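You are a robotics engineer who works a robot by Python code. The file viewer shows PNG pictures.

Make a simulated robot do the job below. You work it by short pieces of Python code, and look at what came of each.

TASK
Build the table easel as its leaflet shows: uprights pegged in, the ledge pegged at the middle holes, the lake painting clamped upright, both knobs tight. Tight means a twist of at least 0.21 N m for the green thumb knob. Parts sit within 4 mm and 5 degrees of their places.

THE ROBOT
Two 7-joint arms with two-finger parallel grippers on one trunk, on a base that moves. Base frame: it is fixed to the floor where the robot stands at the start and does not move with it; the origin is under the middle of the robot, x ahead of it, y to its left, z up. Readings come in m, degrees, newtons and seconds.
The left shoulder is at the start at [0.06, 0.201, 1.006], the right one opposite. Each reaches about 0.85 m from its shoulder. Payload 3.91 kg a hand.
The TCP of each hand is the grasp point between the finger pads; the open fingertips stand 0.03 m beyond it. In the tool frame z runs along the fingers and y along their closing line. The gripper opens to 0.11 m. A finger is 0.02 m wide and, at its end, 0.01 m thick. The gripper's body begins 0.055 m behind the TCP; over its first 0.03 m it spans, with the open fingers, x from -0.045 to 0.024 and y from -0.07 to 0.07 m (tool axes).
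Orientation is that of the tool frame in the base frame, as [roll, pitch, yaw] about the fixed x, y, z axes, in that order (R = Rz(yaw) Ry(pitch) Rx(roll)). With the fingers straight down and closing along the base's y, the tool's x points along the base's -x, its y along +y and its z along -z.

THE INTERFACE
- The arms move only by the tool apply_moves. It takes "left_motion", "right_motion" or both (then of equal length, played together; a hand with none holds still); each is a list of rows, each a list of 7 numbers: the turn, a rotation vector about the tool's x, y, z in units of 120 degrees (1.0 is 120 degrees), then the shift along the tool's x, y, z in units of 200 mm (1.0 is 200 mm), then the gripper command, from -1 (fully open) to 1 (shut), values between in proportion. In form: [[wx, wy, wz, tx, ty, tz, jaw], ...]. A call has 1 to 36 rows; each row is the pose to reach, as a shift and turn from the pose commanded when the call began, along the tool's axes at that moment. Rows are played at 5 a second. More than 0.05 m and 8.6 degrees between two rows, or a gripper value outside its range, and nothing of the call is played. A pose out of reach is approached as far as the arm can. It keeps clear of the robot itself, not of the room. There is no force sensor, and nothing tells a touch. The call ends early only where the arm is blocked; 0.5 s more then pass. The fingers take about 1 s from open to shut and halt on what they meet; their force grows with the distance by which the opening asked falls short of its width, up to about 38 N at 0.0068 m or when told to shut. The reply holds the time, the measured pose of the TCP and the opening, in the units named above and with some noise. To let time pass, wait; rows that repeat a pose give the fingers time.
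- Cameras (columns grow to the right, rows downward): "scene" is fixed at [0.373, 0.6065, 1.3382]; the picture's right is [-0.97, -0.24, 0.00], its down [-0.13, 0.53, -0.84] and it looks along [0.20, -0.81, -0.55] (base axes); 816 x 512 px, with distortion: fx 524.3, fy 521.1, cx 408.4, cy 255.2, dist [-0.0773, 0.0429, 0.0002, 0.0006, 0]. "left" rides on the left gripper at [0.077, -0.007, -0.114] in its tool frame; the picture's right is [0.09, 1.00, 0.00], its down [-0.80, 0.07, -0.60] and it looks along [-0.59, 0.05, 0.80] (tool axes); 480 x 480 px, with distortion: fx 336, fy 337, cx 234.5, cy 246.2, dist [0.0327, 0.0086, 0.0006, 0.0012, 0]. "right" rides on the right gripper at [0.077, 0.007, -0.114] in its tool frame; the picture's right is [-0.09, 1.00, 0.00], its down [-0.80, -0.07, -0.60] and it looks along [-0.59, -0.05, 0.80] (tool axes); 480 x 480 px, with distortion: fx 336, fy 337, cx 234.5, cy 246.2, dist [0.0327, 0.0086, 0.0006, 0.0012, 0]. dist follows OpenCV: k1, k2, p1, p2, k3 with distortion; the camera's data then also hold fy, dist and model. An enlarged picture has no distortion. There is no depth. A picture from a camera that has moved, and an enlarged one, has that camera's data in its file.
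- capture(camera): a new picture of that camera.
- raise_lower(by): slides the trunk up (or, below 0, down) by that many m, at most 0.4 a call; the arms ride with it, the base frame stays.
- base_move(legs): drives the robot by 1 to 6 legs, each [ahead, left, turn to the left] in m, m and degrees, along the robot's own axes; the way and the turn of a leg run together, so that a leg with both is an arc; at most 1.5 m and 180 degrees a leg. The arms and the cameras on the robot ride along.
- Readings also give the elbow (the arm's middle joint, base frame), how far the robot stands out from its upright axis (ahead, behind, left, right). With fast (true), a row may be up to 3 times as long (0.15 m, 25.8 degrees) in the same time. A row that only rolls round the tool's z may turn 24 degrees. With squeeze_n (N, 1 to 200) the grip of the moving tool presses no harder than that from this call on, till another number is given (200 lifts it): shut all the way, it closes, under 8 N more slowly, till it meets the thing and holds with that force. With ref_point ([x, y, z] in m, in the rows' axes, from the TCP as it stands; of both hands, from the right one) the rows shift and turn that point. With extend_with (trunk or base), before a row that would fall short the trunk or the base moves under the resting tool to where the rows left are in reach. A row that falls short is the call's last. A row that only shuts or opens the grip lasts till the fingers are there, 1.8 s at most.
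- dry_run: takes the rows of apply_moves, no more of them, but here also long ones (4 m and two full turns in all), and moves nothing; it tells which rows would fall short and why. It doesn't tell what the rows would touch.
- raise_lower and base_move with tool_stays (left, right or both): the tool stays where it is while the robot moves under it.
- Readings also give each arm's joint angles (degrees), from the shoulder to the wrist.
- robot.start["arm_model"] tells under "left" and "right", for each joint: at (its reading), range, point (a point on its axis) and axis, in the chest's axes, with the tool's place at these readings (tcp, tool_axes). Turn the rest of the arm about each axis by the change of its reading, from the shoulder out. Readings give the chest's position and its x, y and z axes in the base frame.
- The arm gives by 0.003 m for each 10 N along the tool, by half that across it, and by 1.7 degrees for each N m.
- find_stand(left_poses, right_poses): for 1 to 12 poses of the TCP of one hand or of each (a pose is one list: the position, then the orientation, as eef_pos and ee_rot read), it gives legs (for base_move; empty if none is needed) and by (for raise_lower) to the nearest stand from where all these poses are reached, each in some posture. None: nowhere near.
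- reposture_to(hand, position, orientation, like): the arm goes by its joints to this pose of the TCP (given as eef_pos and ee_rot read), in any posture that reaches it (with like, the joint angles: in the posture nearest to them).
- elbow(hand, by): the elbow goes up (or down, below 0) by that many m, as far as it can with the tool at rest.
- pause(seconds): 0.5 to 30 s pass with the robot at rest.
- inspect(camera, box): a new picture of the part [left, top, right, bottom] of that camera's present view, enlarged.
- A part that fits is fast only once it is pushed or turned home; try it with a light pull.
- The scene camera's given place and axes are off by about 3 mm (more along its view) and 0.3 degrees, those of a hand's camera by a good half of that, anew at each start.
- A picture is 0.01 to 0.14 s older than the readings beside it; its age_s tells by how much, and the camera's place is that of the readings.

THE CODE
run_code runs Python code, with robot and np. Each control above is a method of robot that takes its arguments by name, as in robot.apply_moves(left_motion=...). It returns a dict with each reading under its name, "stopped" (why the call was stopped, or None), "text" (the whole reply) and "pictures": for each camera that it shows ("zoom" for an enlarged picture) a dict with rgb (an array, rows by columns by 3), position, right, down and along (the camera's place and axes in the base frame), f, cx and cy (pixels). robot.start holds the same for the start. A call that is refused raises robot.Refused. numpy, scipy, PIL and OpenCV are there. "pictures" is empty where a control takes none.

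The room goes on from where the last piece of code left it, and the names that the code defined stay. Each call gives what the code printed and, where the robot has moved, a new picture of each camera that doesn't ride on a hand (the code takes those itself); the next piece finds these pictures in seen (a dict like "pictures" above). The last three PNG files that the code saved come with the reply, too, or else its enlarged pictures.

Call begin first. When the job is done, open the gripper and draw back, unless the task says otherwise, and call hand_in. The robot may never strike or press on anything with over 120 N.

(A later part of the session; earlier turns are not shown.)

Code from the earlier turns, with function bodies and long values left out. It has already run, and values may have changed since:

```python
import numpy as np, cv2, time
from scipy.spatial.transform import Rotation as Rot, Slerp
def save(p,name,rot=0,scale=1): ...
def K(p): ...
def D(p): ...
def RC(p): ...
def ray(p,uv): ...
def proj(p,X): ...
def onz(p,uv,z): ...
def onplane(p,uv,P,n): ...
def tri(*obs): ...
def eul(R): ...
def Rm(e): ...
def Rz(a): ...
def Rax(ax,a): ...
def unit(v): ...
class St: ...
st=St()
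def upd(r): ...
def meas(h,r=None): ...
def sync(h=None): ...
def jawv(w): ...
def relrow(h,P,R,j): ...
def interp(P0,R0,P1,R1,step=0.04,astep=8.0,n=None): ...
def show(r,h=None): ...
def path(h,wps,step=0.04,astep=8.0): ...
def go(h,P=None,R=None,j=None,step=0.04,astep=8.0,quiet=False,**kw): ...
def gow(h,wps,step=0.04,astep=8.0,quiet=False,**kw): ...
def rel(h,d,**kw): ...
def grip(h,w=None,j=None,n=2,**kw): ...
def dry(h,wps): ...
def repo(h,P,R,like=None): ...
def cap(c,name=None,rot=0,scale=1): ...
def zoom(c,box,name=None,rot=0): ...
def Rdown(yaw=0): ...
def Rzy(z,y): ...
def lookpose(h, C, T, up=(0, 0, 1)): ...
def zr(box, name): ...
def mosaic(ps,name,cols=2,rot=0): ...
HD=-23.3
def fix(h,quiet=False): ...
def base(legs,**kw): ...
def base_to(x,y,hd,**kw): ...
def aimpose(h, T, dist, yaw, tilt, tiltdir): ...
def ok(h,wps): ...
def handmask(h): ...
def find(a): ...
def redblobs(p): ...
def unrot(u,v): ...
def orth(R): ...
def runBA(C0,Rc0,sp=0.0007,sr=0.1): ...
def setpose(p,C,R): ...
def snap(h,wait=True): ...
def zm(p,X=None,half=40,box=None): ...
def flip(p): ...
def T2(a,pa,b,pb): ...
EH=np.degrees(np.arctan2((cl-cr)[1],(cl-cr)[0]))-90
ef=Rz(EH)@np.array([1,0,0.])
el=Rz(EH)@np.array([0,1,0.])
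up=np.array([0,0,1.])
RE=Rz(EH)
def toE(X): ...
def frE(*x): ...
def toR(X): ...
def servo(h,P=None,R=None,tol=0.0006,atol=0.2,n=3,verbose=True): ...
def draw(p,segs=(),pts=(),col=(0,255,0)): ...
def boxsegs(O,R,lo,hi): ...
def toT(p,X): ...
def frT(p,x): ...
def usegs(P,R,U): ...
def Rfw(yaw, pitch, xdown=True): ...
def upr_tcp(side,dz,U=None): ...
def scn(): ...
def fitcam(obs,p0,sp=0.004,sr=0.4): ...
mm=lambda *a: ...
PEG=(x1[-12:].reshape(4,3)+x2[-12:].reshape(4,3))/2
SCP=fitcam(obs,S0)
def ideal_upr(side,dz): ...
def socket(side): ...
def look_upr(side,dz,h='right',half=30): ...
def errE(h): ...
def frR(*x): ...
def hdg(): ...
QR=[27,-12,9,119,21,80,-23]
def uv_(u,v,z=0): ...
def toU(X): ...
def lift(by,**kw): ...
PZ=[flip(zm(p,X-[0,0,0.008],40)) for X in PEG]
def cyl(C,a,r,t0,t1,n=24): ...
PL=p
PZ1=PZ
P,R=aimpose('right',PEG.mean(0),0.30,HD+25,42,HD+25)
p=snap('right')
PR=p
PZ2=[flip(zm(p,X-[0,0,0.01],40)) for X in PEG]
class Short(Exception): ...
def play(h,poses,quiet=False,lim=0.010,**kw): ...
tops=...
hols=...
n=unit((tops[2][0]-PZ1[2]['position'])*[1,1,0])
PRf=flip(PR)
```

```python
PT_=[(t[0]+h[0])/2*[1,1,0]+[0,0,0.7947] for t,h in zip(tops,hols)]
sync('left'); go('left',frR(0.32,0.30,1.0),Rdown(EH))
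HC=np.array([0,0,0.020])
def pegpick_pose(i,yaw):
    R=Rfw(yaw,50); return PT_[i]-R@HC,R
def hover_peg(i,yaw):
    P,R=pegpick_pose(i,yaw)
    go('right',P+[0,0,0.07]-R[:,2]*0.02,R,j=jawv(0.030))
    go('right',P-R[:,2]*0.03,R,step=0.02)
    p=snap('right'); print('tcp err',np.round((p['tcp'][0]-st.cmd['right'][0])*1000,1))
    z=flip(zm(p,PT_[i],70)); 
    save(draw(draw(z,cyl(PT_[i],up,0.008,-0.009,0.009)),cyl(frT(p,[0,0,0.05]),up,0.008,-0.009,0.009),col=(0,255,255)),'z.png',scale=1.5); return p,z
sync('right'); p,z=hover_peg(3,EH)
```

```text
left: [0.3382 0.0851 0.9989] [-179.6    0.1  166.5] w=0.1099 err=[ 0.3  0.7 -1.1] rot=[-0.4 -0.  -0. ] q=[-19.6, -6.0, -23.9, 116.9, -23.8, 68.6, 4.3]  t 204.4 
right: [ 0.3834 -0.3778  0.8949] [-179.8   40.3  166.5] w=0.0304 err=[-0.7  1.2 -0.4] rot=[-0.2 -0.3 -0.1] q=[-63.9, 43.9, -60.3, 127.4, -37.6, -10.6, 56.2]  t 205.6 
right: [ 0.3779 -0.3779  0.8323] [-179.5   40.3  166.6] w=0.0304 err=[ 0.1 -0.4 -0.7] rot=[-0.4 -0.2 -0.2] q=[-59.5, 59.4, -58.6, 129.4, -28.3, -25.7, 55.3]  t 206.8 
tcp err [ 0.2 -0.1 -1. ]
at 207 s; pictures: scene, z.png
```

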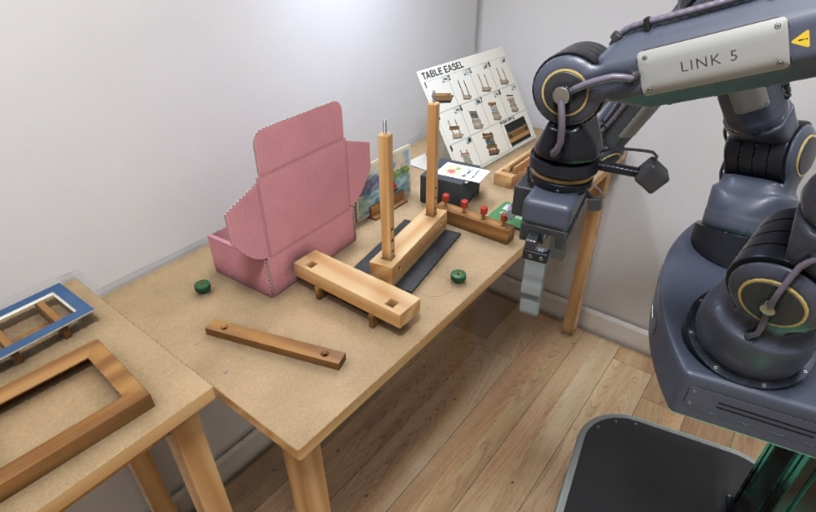

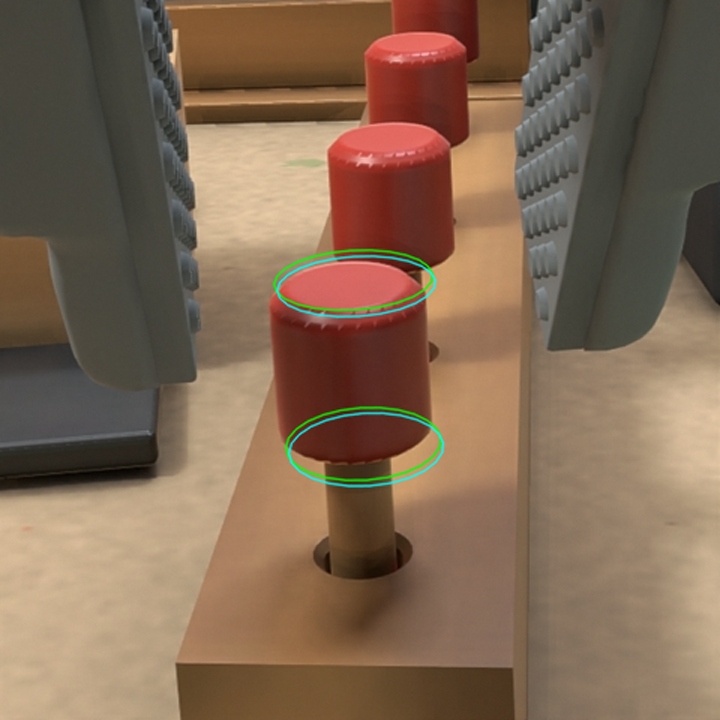

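```python
for X in PT_: X[2]=0.7957
def take_peg(i,yaw,o=(0,0,0)):
    P,R=pegpick_pose(i,yaw); P=P+np.array(o)
    go('right',P,R,step=0.01)
    grip('right',j=1,n=3,squeeze_n=25)
    p0=snap('right'); z0=flip(zm(p0,frT(p0,HC)+[0,0,-0.015],90))
    go('right',P+[0,0,0.02],R,step=0.005,quiet=True); go('right',P+[0,0,0.06],R,step=0.015)
    p1=snap('right'); z1=flip(zm(p1,frT(p1,HC)+[0,0,-0.015],90))
    return p0,z0,p1,z1
AT=np.array([np.sin(np.radians(40)),0,np.cos(np.radians(40))])
def pegsegs(p,c=HC,a=AT,L=0.044):
    C=frT(p,c); A=p['tcp'][1]@a
    return cyl(C,A,0.008,-0.008,0.008)+cyl(C,A,0.00345,0.008+L,0.008+L)+[(C,C+A*(0.008+L))]
p0,z0,p1,z1=take_peg(3,EH,el*0.0005+up*0.0005)
mosaic([draw(z0,pegsegs(p0)),draw(z1,pegsegs(p1))],'m.png')
```

```text
right: [ 0.3967 -0.3805  0.8115] [-179.7   40.3  166.6] w=0.0304 err=[ 0.  1. -0.] rot=[-0.3 -0.2 -0.1] q=[-55.8, 64.1, -56.6, 125.4, -27.4, -27.3, 56.4]  t 208.4 
right: [ 0.3971 -0.3819  0.8122] [-179.5   40.1  166.6] w=0.0147 err=[ 0.4 -0.4  0.7] rot=[-0.4 -0.  -0.2] q=[-55.5, 63.8, -56.5, 125.2, -27.7, -26.8, 56.3]  t 210.7 
right: [ 0.3975 -0.3808  0.8722] [-179.6   40.3  166.6] w=0.0147 err=[0.8 0.7 0.7] rot=[-0.4 -0.2 -0.2] q=[-59.6, 49.7, -58.3, 125.5, -35.2, -15.1, 56.1]  t 213.5
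at 214 s; pictures: scene, m.png
```

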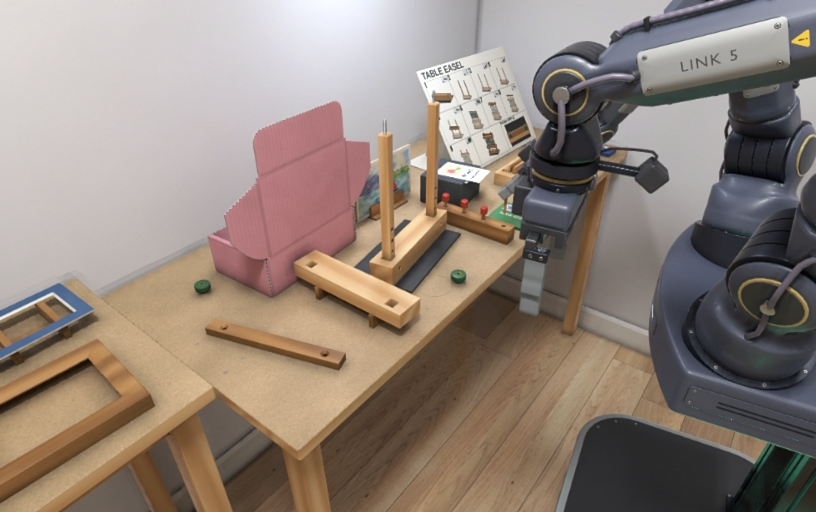

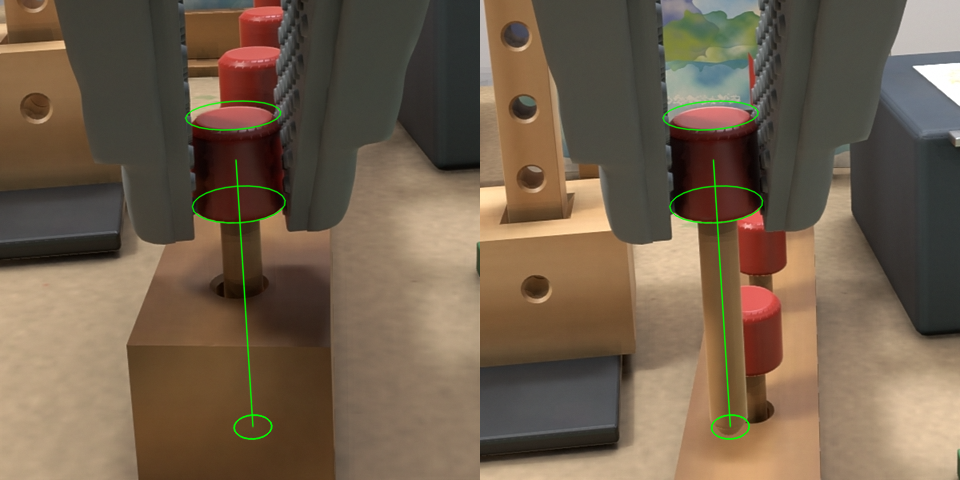

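```python
RP=Rfw(EH,40,False)
def rollz(R,a): return R@Rz(a)
def peg_tcp(side,upper,gap,c=HC,a=AT,L=0.044,R=None):
    # gap: distance of the tip in front of the hole's face (negative = inserted)
    R=RP if R is None else R
    hole=frE(-0.00875,side*0.0942,0.0384) if upper else frE(-0.0238,side*0.0942,-0.0178)
    return hole-ef*gap-R@(c+a*(0.008+L))
FP=frE(-0.16,-0.05,0.14)
def flip_to_insert():
    Ra=Rfw(EH,40,True)
    go('right',FP,Ra)
    play('right',[(FP,rollz(Ra,-a),st.jaw['right']) for a in np.arange(15,181,15)])
    st.cmd['right']=(FP,RP)
print(ok('right',[(FP,Rfw(EH,40,True)),(FP,rollz(Rfw(EH,40,True),-90)),(FP,RP),(peg_tcp(1,0,0.02),RP),(peg_tcp(1,0,-0.04),RP)]))
flip_to_insert()
gow('right',[(peg_tcp(1,0,0.03)+[0,0,0.05],RP),(peg_tcp(1,0,0.015),RP)],step=0.025)
```

```text
(True, 'every row is in reach')
right: [ 0.4159 -0.2848  0.9347] [179.9  50.3 166.2] w=0.0147 err=[-1.7  2.3  1.6] rot=[-0.  -0.3 -0.2] q=[-82.7, 56.0, -64.4, 122.5, -20.9, -7.0, 60.1]  t 215.0 
right: [ 0.4164 -0.2871  0.9321] [179.8 -50.2 -13.5] w=0.0147 err=[-1.2 -0.  -1. ] rot=[-0.2 -0.2 -0.2] q=[-89.7, 89.5, -89.4, 122.5, -68.9, -39.2, -52.3]  t 217.8 
right: [ 0.5043 -0.1595  0.7882] [179.8 -50.2 -13.5] w=0.0147 err=[ 0.7 -0.1 -0. ] rot=[-0.2 -0.2 -0.2] q=[-77.1, 90.6, -54.3, 92.8, -64.9, -1.3, -48.2]  t 221.3
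at 221 s; pictures: scene
```

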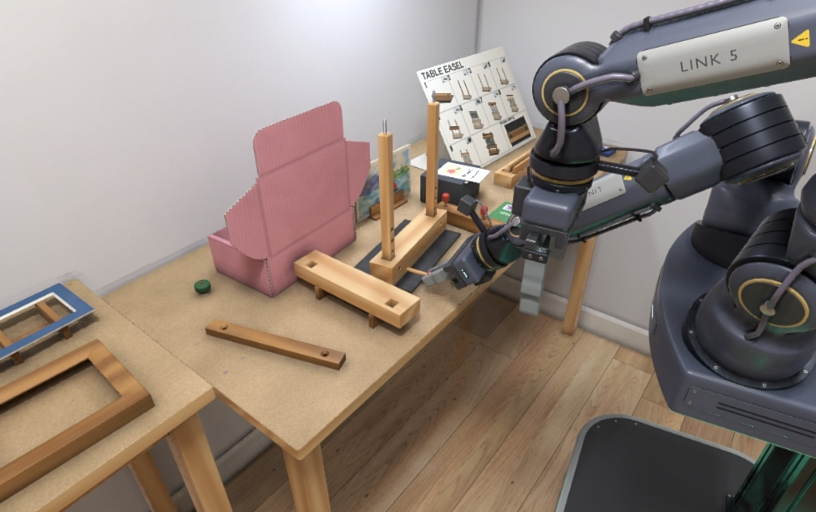

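```python
def holepos(side,upper): return frE(-0.00875,side*0.0942,0.0384) if upper else frE(-0.0238,side*0.0942,-0.0178)
def look_peg(side,upper,gap,name='m.png'):
    Hh=holepos(side,upper); s=scn(); zs=zm(s,Hh-ef*0.02,32)
    p=snap('right'); z=zm(p,Hh-ef*0.015,60)
    C=Hh-ef*(gap+0.052)
    sg=cyl(C,ef,0.008,-0.008,0.008)+cyl(C,ef,0.00345,0.052,0.052)+[(C,Hh)]
    hs=cyl(Hh,ef,0.005,0,0)
    mosaic([draw(draw(zs,sg),hs,col=(0,255,255)),draw(draw(z,sg),hs,col=(0,255,255))],name); return zs,z,p
go('right',peg_tcp(1,0,0.004),RP,step=0.006)
zs,z,p=look_peg(1,0,0.004)
```

```text
right: [ 0.5152 -0.1611  0.7869] [179.7 -50.2 -13.4] w=0.0147 err=[ 0.9  0.9 -1.3] rot=[-0.2 -0.1 -0.1] q=[-74.8, 89.9, -53.4, 90.9, -65.9, -0.2, -49.1]  t 222.3
at 223 s; pictures: scene, m.png
```

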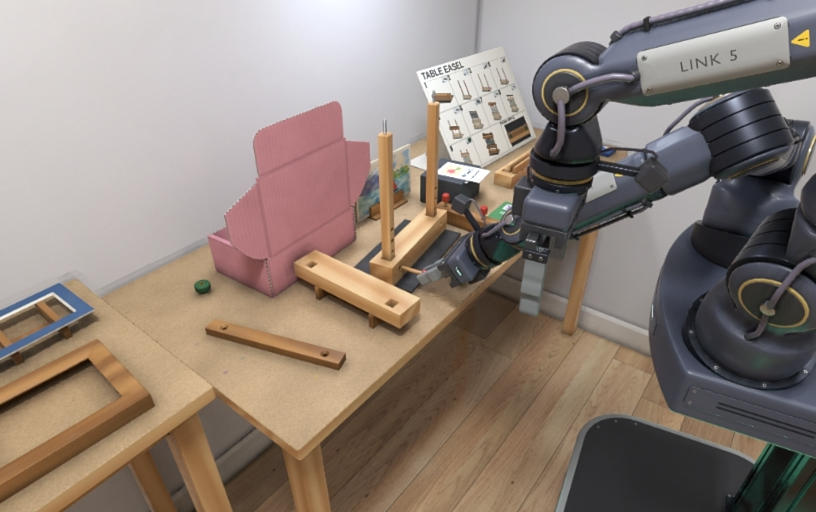

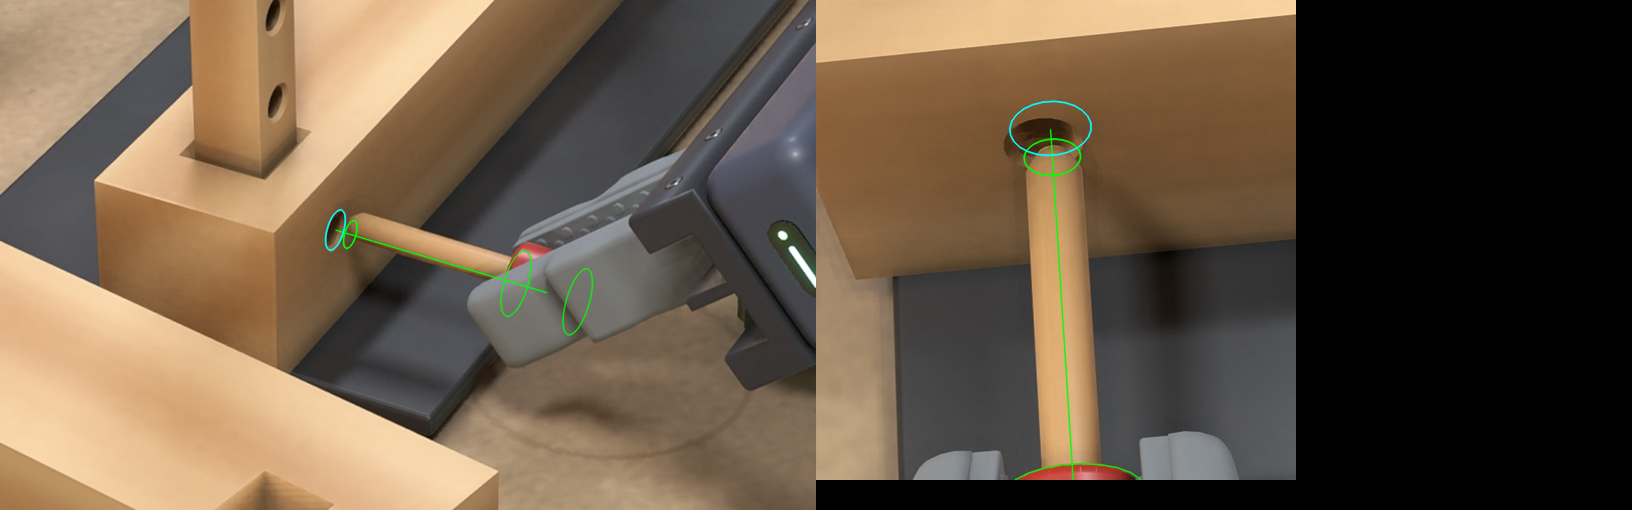

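```python
off=RE@np.array([0,0.0014,-0.0019])
go('right',peg_tcp(1,0,0.002)+off,RP,step=0.006)
zs,z,p=look_peg(1,0,0.002)
```

```text
right: [ 0.5175 -0.1608  0.7861] [179.8 -50.3 -13.4] w=0.0147 err=[ 0.9  0.3 -0.2] rot=[-0.2 -0.3 -0.1] q=[-74.3, 89.9, -53.0, 90.2, -66.0, 0.3, -49.2]  t 223.5
at 224 s; pictures: scene, m.png
```

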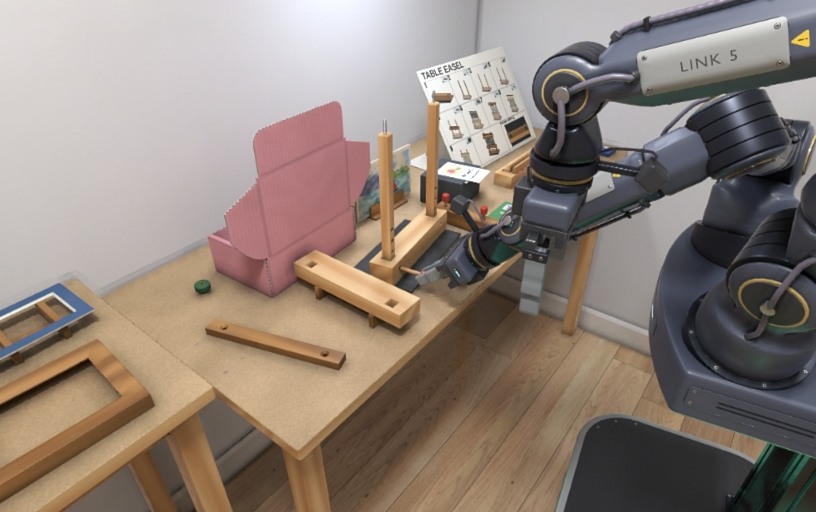

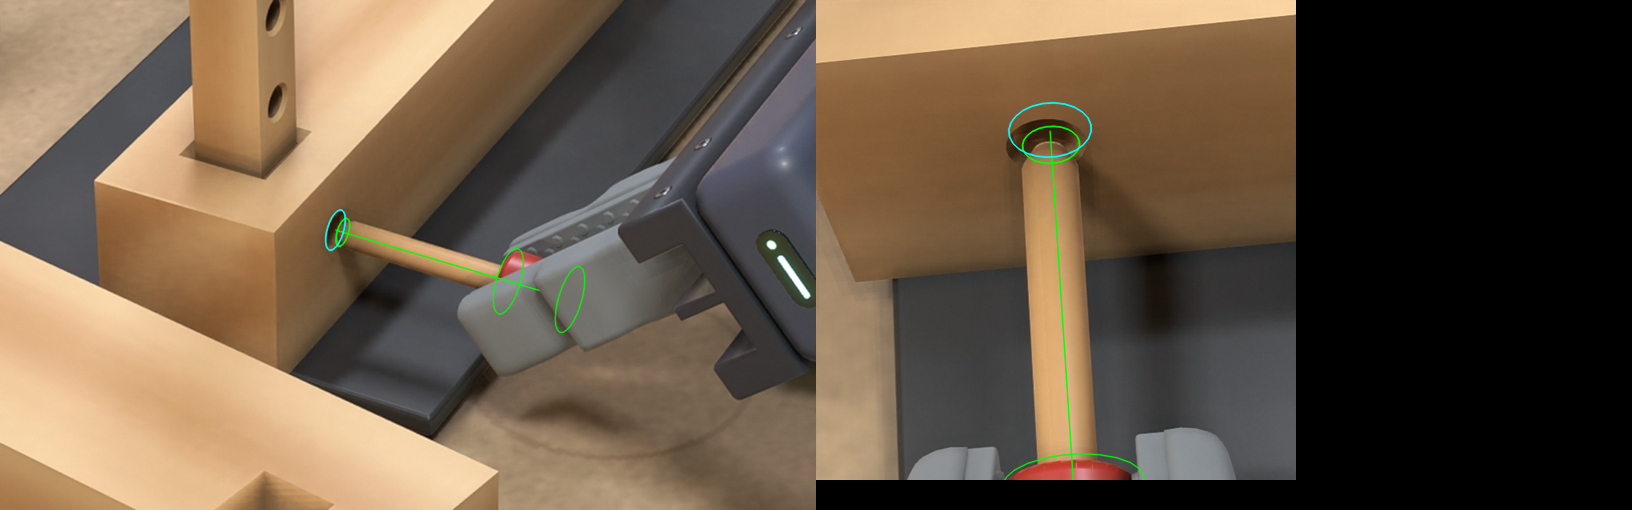

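```python
BOXB=[356,246,420,286]
def gray(p): return cv2.cvtColor(np.asarray(p['rgb']).astype(np.uint8),cv2.COLOR_RGB2GRAY).astype(np.float32)
refB=dict(zoom('scene',BOXB)); setpose(refB,*SCP)
def base_shift():
    z=zoom('scene',BOXB); a=gray(refB); b=gray(z); out=[]
    for X in (mm(23.8,124,0),mm(-23.8,124,0)):
        u,v=np.round(proj(refB,X)[0]).astype(int); t=a[v-22:v+30,u-26:u+26]; w=b[max(v-70,0):v+78,max(u-74,0):u+74]
        r=cv2.matchTemplate(w,t,cv2.TM_CCOEFF_NORMED); _,mx,_,l=cv2.minMaxLoc(r)
        du,dv=l[0]+max(u-74,0)-(u-26),l[1]+max(v-70,0)-(v-22); uv=proj(refB,X)[0]
        out.append((np.round((onz(refB,uv+[du,dv],X[2])-X)@RE*1000,1)[:2],round(mx,2)))
    return out
off=RE@np.array([0,0.0019,-0.0019])
for gap in (-0.004,-0.012,-0.020,-0.028,-0.036):
    go('right',peg_tcp(1,0,gap)+off,RP,step=0.003,quiet=True); e=errE('right'); b=base_shift(); print(gap,e,st.last['right_grip_width'],b)
    if e[0][0]<-2.8 or abs(b[0][0][0])>1.0: break
zs,z,p=look_peg(1,0,gap)
```

```text
-0.004 (array([ 1.8,  0.1, -0.8]), array([-0.1, -0.2, -0.3])) 0.0147 [(array([ 0., -0.]), 1.0), (array([ 0., -0.]), 1.0)]
-0.012 (array([ 1.2, -0.4, -0.1]), array([-0.2, -0.2, -0.2])) 0.0147 [(array([ 0., -0.]), 1.0), (array([ 0., -0.]), 1.0)]
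-0.02 (array([ 1.5,  0.1, -1. ]), array([-0.2, -0.2, -0.1])) 0.0147 [(array([ 0., -0.]), 1.0), (array([ 0., -0.]), 0.99)]
-0.028 (array([ 0. , -0.4, -0. ]), array([-0.1, -0.2, -0.2])) 0.0147 [(array([ 0., -0.]), 1.0), (array([ 0., -0.]), 0.99)]
-0.036 (array([ 1.7, -0. , -1.1]), array([-0.2, -0.2, -0.2])) 0.0147 [(array([ 0., -0.]), 1.0), (array([ 0., -0.]), 0.99)]
at 229 s; pictures: scene, m.png
```

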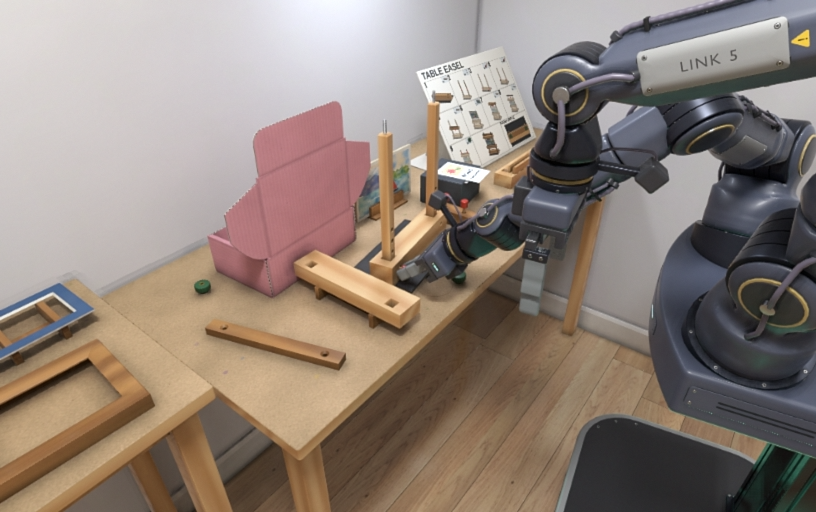

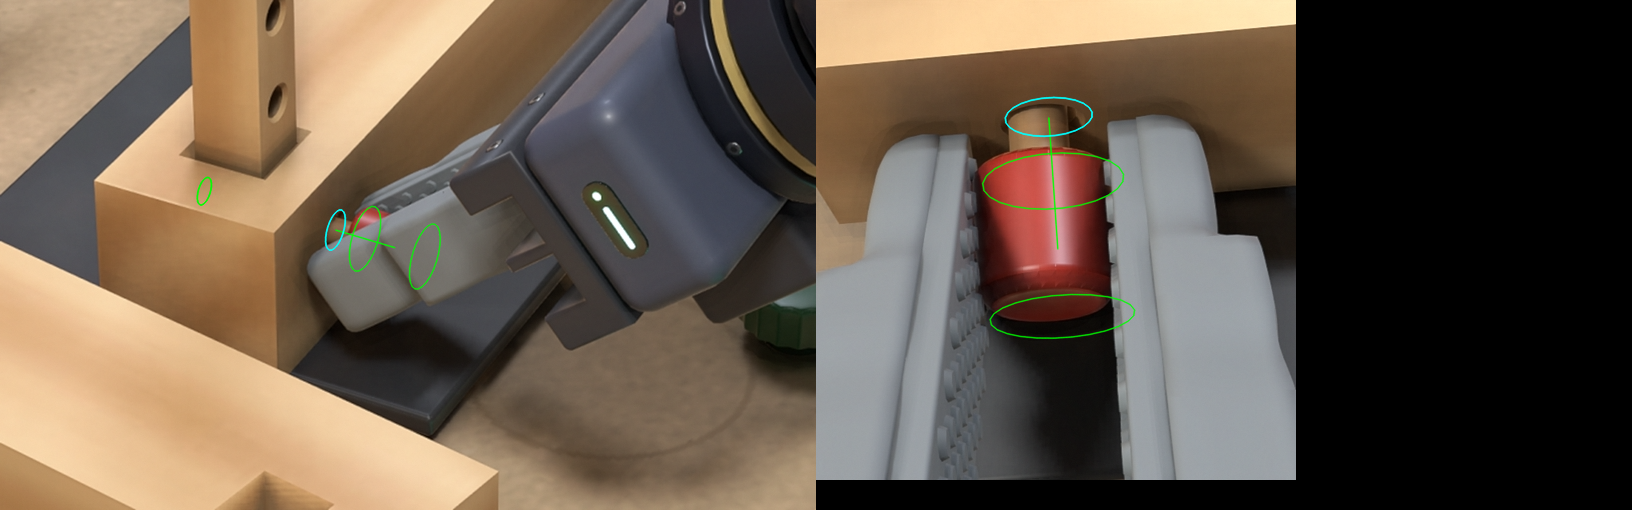

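```python
grip('right',w=0.026,n=2,quiet=True)
go('right',peg_tcp(1,0,-0.028)+off,RP,step=0.004,quiet=True)
grip('right',j=1,n=3,squeeze_n=25)
for gap in (-0.032,-0.035,-0.037):
    go('right',peg_tcp(1,0,gap)+off,RP,step=0.002,quiet=True); e=errE('right'); b=base_shift(); print(gap,e,st.last['right_grip_width'],b)
    if e[0][0]<-2.8 or abs(b[0][0][0])>0.7: break
zs,z,p=look_peg(1,0,-0.044)
```

```text
right: [ 0.5466 -0.1667  0.7853] [179.6 -50.3 -13.4] w=0.0148 err=[ 0.7  0.9 -1. ] rot=[-0.3 -0.2 -0.2] q=[-66.6, 86.7, -47.7, 84.3, -68.8, 5.5, -54.1]  t 232.2 
-0.032 (array([-0.3,  1.2, -0.4]), array([-0.3, -0.3, -0.2])) 0.0148 [(array([ 0., -0.]), 1.0), (array([ 0., -0.]), 0.99)]
-0.035 (array([0.3, 0.4, 0.1]), array([-0.2, -0.2, -0.1])) 0.0148 [(array([ 0., -0.]), 1.0), (array([ 0., -0.]), 0.99)]
-0.037 (array([-1.5,  0.3,  0.2]), array([-0.3, -0.1, -0.1])) 0.0148 [(array([ 0., -0.]), 1.0), (array([ 0., -0.]), 0.99)]
at 235 s; pictures: scene, m.png
```

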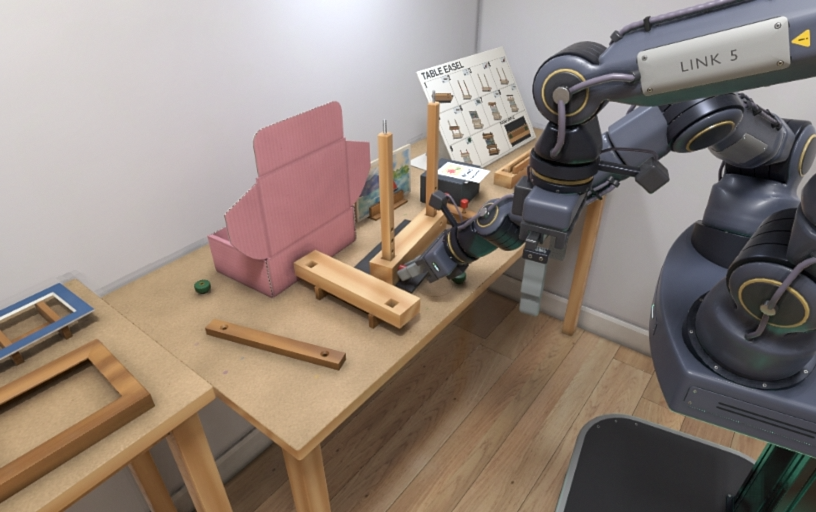

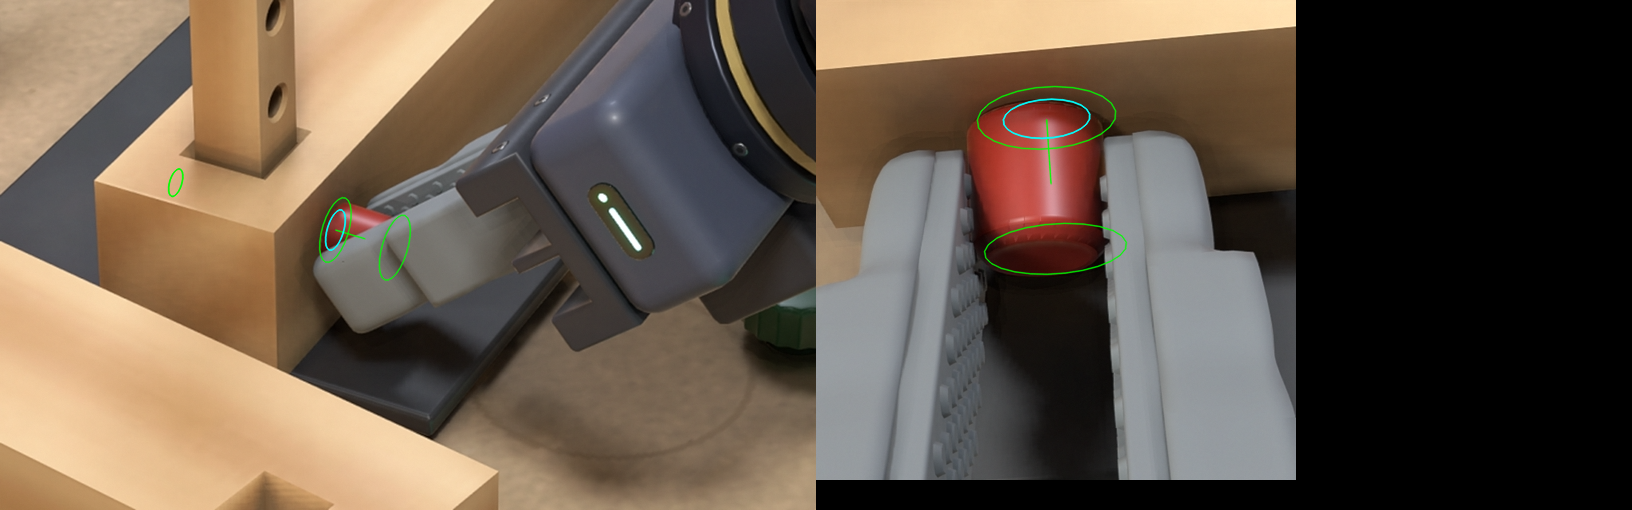

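```python
ims=[]
def hz(side,upper,half=22):
    return zm(scn(),holepos(side,upper)-ef*0.008,half)['rgb'][:,150:650]
ims.append(hz(1,0))
go('right',peg_tcp(1,0,-0.0385)+off,RP,step=0.002,quiet=True); print(errE('right'),base_shift()); ims.append(hz(1,0))
go('right',peg_tcp(1,0,-0.0330)+off,RP,step=0.002,quiet=True); print(errE('right'),base_shift()); ims.append(hz(1,0))
mosaic(ims,'m.png',cols=3)
```

```text
(array([-2.9,  0.4,  0.2]), array([-0.3, -0.1, -0.2])) [(array([ 0., -0.]), 1.0), (array([ 0., -0.]), 0.99)]
(array([ 2. ,  0.4, -0.3]), array([-0.3, -0.5, -0.3])) [(array([ 0., -0.]), 1.0), (array([ 0., -0.]), 0.99)]
at 236 s; pictures: scene, m.png
```

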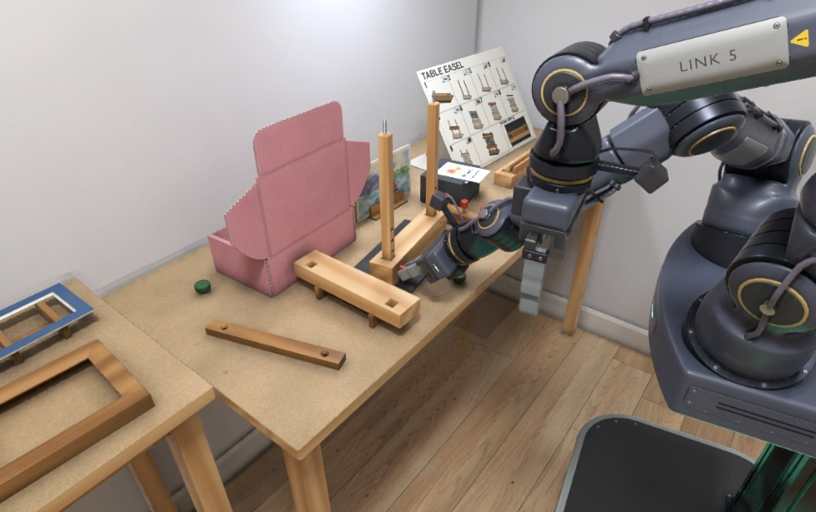

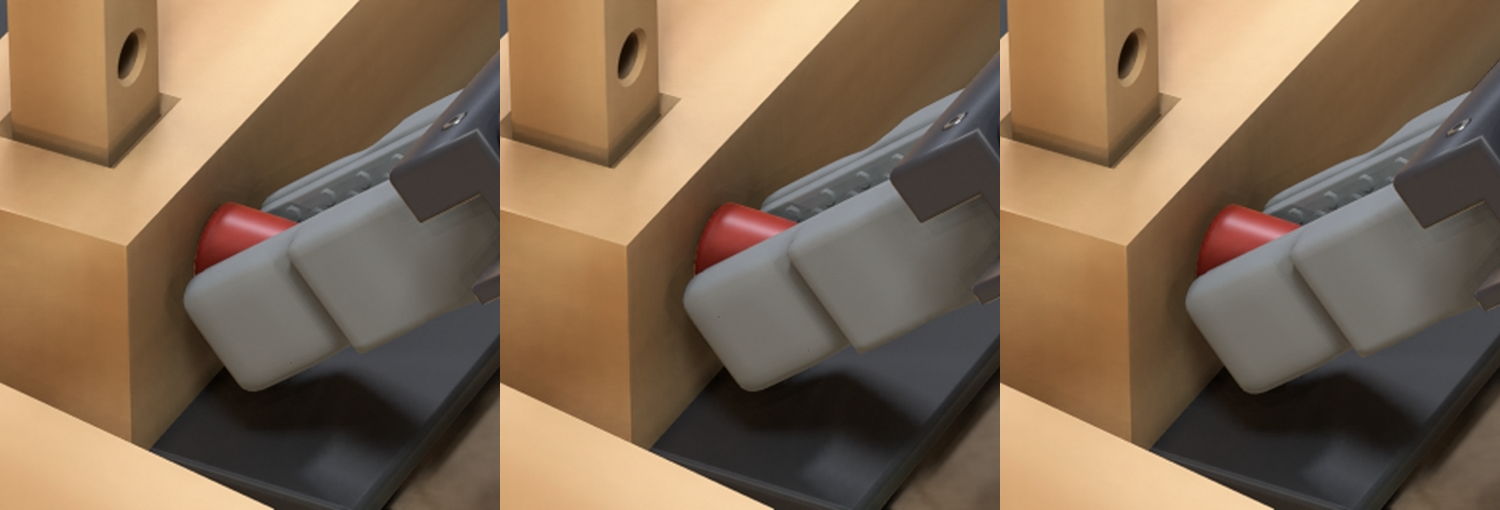

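```python
go('right',peg_tcp(1,0,-0.0378)+off,RP,step=0.002,quiet=True); print(errE('right'))
go('right',peg_tcp(1,0,-0.0352)+off,RP,step=0.003,quiet=True); print(errE('right'))
grip('right',w=0.030,n=2,quiet=True)
rel('right',-ef*0.012+up*0.03,step=0.012)
zs,z,p=look_peg(1,0,-0.044)
print(base_shift())
```

```text
(array([-2.2,  0.4, -0.1]), array([-0.3, -0.2, -0.3]))
(array([ 0.3,  0.3, -0.2]), array([-0.3, -0.3, -0.3]))
right: [ 0.5409 -0.1663  0.8149] [179.5 -50.3 -13.5] w=0.0297 err=[-0.3  0.2 -1.4] rot=[-0.4 -0.2 -0.4] q=[-66.3, 80.3, -44.3, 86.7, -69.4, 9.1, -58.6]  t 239.3 
[(array([ 0., -0.]), 1.0), (array([ 0., -0.]), 0.99)]
at 240 s; pictures: scene, m.png
```

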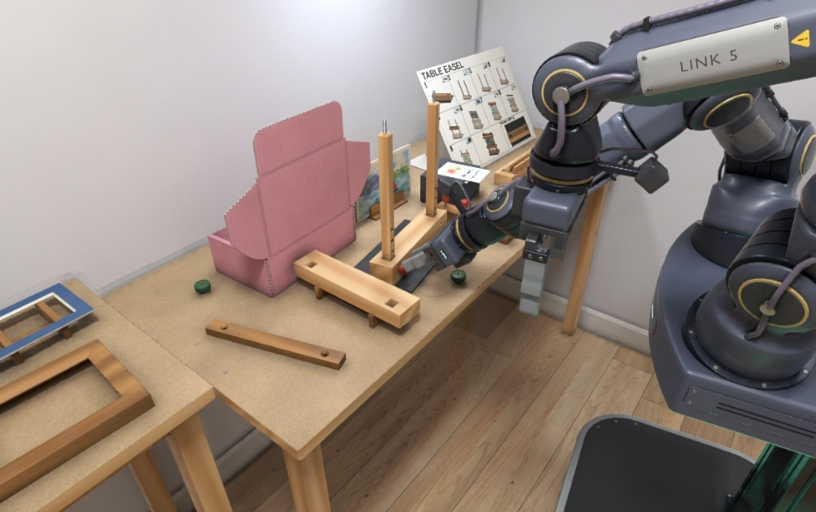

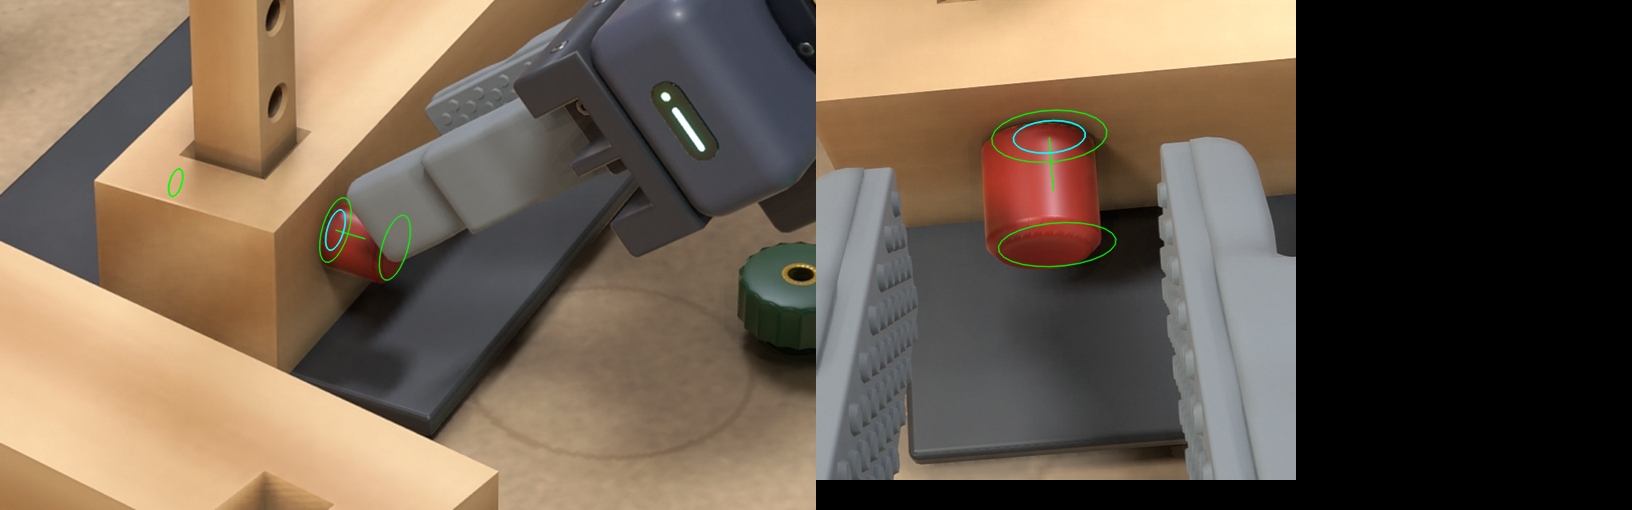

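```python
def unflip():
    go('right',FP,RP)
    play('right',[(FP,rollz(RP,a),st.jaw['right']) for a in np.arange(15,181,15)])
    st.cmd['right']=(FP,Rfw(EH,40,True))
rel('right',-ef*0.04+up*0.04,quiet=True)
unflip(); sync('right')
p,z=hover_peg(2,EH)
```

```text
right: [ 0.417  -0.2862  0.9317] [179.6 -50.3 -13.2] w=0.0297 err=[-0.6  0.9 -1.4] rot=[-0.3 -0.2 -0. ] q=[-88.0, 71.0, -77.1, 122.5, -65.0, -20.4, -67.5]  t 242.1 
right: [ 0.4177 -0.2861  0.9321] [179.8  50.2 166. ] w=0.0297 err=[ 0.1  1.  -1. ] rot=[ 0.1 -0.2 -0.4] q=[-79.1, 52.1, -59.5, 122.4, 15.8, -7.6, 20.5]  t 244.8 
right: [ 0.4287 -0.4002  0.9005] [-179.6   40.3  167.2] w=0.0297 err=[-1.2 -1.2  4.2] rot=[-0.4 -0.2  0.4] q=[-47.8, 38.5, -46.0, 118.3, -0.4, -4.0, 10.4]  t 246.0 
right: [ 0.4238 -0.3975  0.8351] [-179.6   40.3  167.2] w=0.0297 err=[0.2 0.  1.1] rot=[-0.4 -0.2  0.4] q=[-40.2, 47.5, -39.5, 120.3, 0.3, -16.2, 12.1]  t 247.3 
tcp err [-0.   0.1  0.7]
at 248 s; pictures: scene, z.png
```

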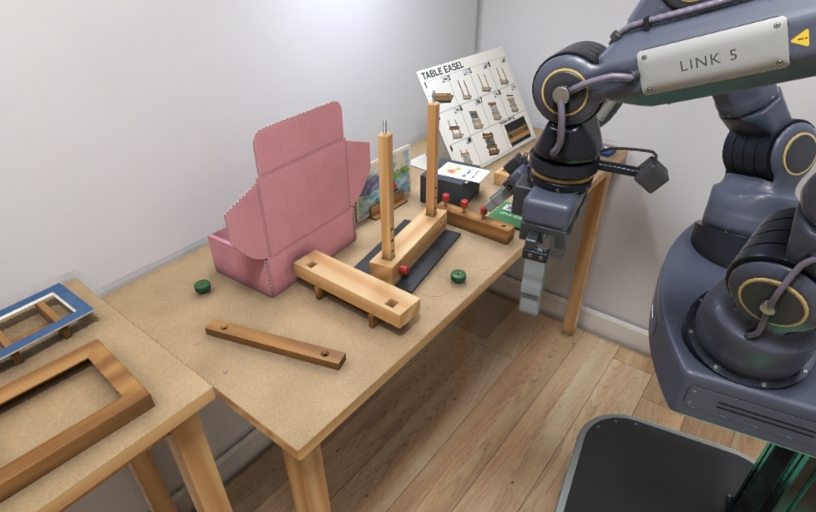

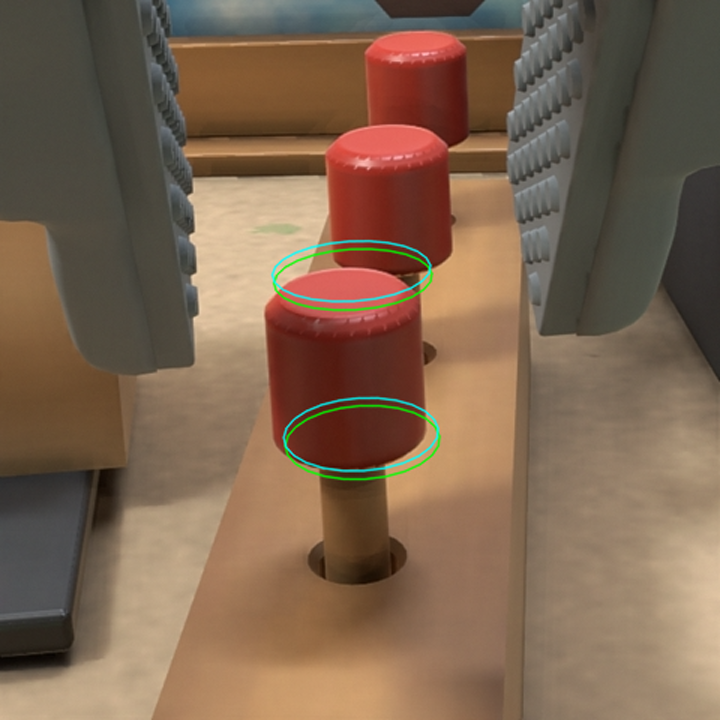

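```python
p0,z0,p1,z1=take_peg(2,EH,el*0.001-up*0.0012)
save(draw(z1,pegsegs(p1)),'z.png')
flip_to_insert()
gow('right',[(peg_tcp(-1,0,0.03)+[0,0,0.05],RP),(peg_tcp(-1,0,0.015),RP)],step=0.025)
off=RE@np.array([0,0.001,-0.001])
go('right',peg_tcp(-1,0,0.004)+off,RP,step=0.006)
zs,z,p=look_peg(-1,0,0.004)
```

```text
right: [ 0.4436 -0.4026  0.8114] [-179.6   40.2  167.1] w=0.0297 err=[ 1.  -1.6  1.6] rot=[-0.3 -0.1  0.3] q=[-35.8, 52.1, -36.8, 115.7, -0.2, -17.3, 12.9]  t 248.9 
right: [ 0.4435 -0.4023  0.8116] [-179.6   40.1  167.2] w=0.0149 err=[ 0.9 -1.3  1.8] rot=[-0.3 -0.   0.4] q=[-36.0, 52.1, -36.9, 115.6, -0.1, -17.0, 12.8]  t 250.9 
right: [ 0.442  -0.4016  0.8709] [-179.4   40.   167.4] w=0.0149 err=[-0.6 -0.6  1.1] rot=[-0.4  0.1  0.5] q=[-42.7, 43.3, -41.8, 116.0, 0.1, -7.3, 10.8]  t 253.6 
right: [ 0.4173 -0.2865  0.9325] [-179.7   50.2  167.1] w=0.0149 err=[-0.3  0.6 -0.6] rot=[-0.2 -0.2  0.4] q=[-79.1, 51.4, -59.3, 122.5, 17.7, -7.4, 17.5]  t 255.4 
right: [ 0.4176 -0.287   0.934 ] [179.3 -49.9 -12.5] w=0.0149 err=[0.  0.1 0.9] rot=[-0.4  0.2  0.5] q=[-87.5, 69.8, -76.8, 122.1, -66.4, -19.9, -67.6]  t 258.2 
right: [ 0.4615 -0.3418  0.7869] [179.8 -49.9 -13. ] w=0.0149 err=[ 1.8  0.8 -1.3] rot=[-0.1  0.1  0.3] q=[-69.3, 100.8, -73.1, 114.9, -30.4, -39.8, -81.9]  t 260.2 
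right: [ 0.4713 -0.3431  0.7865] [179.8 -49.9 -13.1] w=0.0149 err=[ 0.7  1.1 -0.7] rot=[-0.1  0.1  0.2] q=[-67.8, 100.3, -73.3, 112.9, -31.4, -38.8, -81.7]  t 261.1
at 262 s; pictures: scene, z.png, m.png
```

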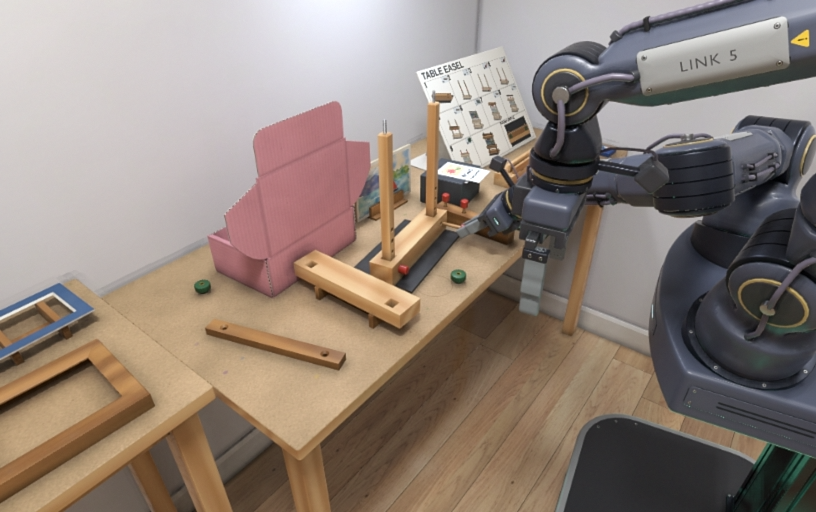

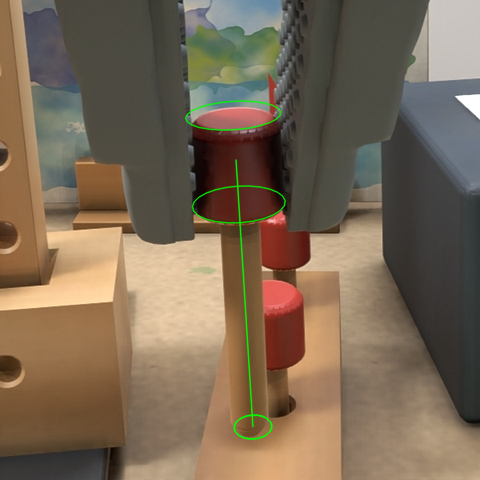

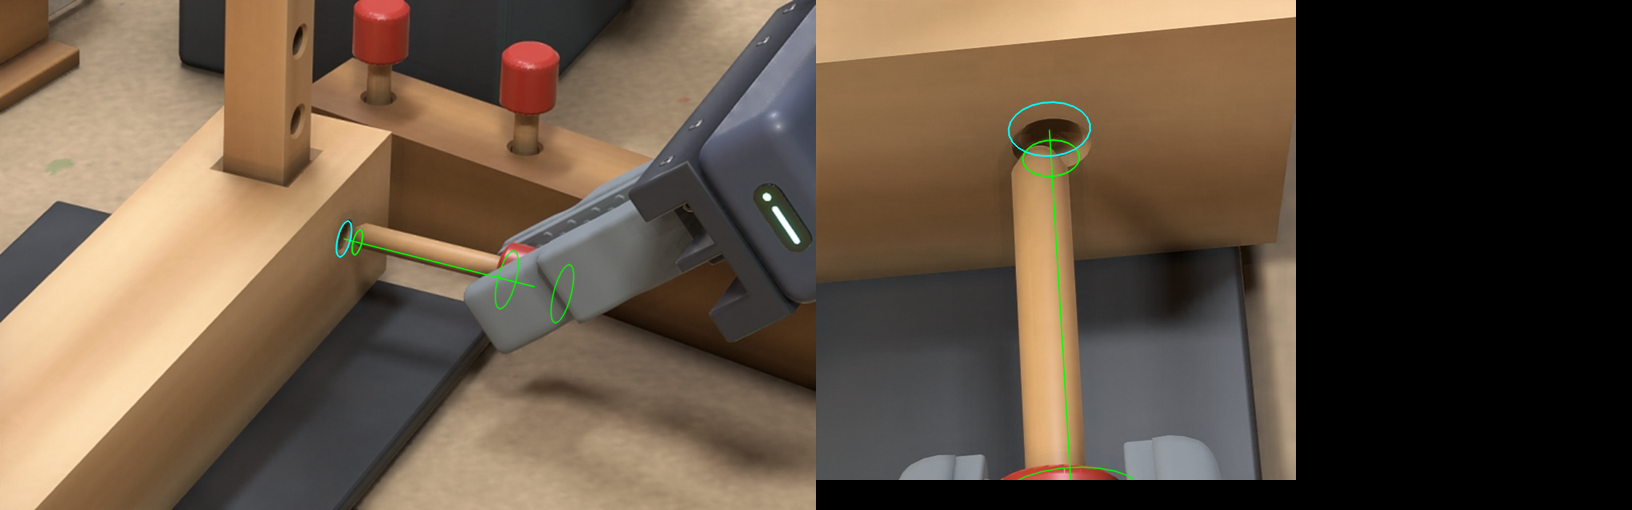

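```python
off=RE@np.array([0,-0.0004,-0.0032])
go('right',peg_tcp(-1,0,0.002)+off,RP,step=0.006); print(st.last['right_elbow'])
zs,z,p=look_peg(-1,0,0.002)
```

```text
right: [ 0.473  -0.3452  0.7862] [179.8 -49.9 -13. ] w=0.0149 err=[0.8 0.8 1.2] rot=[-0.1  0.1  0.3] q=[-67.4, 100.6, -73.4, 112.5, -31.2, -39.0, -81.7]  t 262.1 
[0.1663, -0.0753, 1.0507]
at 263 s; pictures: scene, m.png
```

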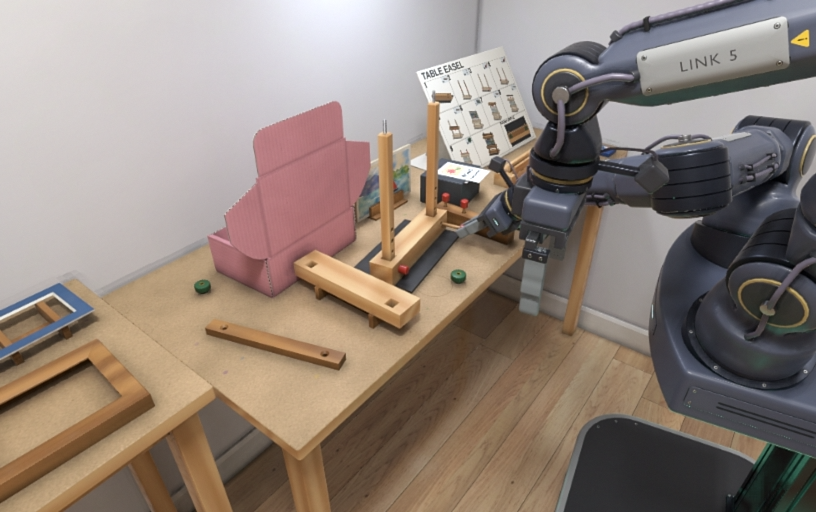

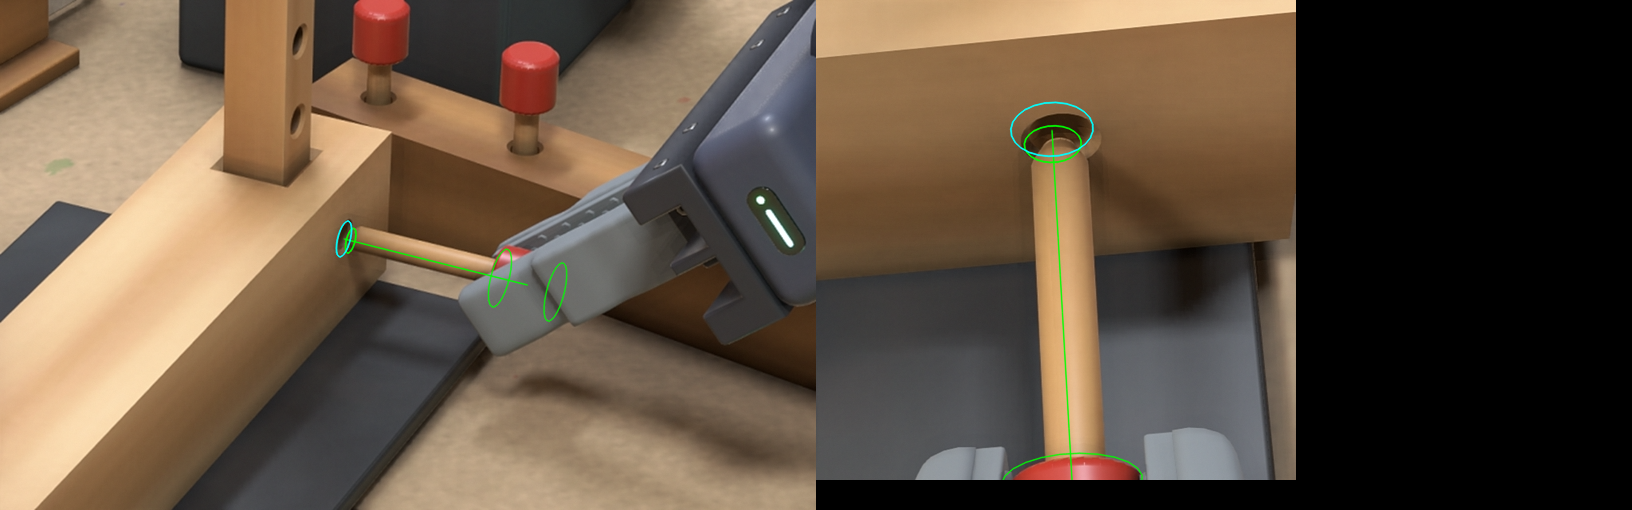

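```python
def insert_peg(side,upper,off,e0=1.0):
    for gap in (-0.004,-0.012,-0.020,-0.028,-0.036):
        go('right',peg_tcp(side,upper,gap)+off,RP,step=0.003,quiet=True); e=errE('right'); b=base_shift(); print(gap,e,st.last['right_grip_width'],b[0])
        if e[0][0]<e0-3.5 or (abs(b[0][0][0])>1.0 and b[0][1]>0.9): print('HALT'); return False
    return True
def seat_peg(side,upper,off,e0=1.0):
    ims=[hz(side,upper)]
    grip('right',w=0.026,n=2,quiet=True)
    go('right',peg_tcp(side,upper,-0.028)+off,RP,step=0.004,quiet=True)
    grip('right',j=1,n=3,squeeze_n=25,quiet=True)
    for gap in (-0.032,-0.035,-0.0365,-0.038,-0.0395):
        go('right',peg_tcp(side,upper,gap)+off,RP,step=0.002,quiet=True); e=errE('right'); b=base_shift(); print(gap,e,st.last['right_grip_width'],b[0])
        if e[0][0]<e0-3.0 or (abs(b[0][0][0])>0.7 and b[0][1]>0.9): break
    ims.append(hz(side,upper)); mosaic(ims,'m2.png'); return gap
if insert_peg(-1,0,off):
    g=seat_peg(-1,0,off)
zs,z,p=look_peg(-1,0,-0.044)
```

```text
-0.004 (array([0.7, 0.9, 0.2]), array([-0.3,  0.4,  0.2])) 0.0149 (array([ 0., -0.]), 1.0)
-0.012 (array([ 0.2, -1. , -0.4]), array([-0.3,  0.3,  0.3])) 0.0149 (array([ 0., -0.]), 1.0)
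-0.02 (array([ 0.1, -1.6,  0.6]), array([-0.3,  0.4,  0.3])) 0.0149 (array([ 0., -0.]), 1.0)
-0.028 (array([ 1. , -0. ,  0.7]), array([-0.1,  0.3,  0.4])) 0.0149 (array([ 0., -0.]), 1.0)
-0.036 (array([ 0.7, -0.7, -0. ]), array([-0.2,  0.1,  0.2])) 0.0149 (array([ 0., -0.]), 1.0)
-0.032 (array([-1.1,  0.1,  0.8]), array([-0.2, -0.3,  0.3])) 0.0148 (array([ 0., -0.]), 1.0)
-0.035 (array([-0.1,  0.7,  2.3]), array([-0.2, -0.3,  0.4])) 0.0148 (array([ 0., -0.]), 1.0)
-0.0365 (array([-1. ,  0.6,  2.4]), array([-0.2, -0.1,  0.4])) 0.0148 (array([ 0., -0.]), 1.0)
-0.038 (array([-2.5,  0.6,  2.5]), array([-0.3, -0. ,  0.2])) 0.0148 (array([ 0., -0.]), 1.0)
at 273 s; pictures: scene, m2.png, m.png
```

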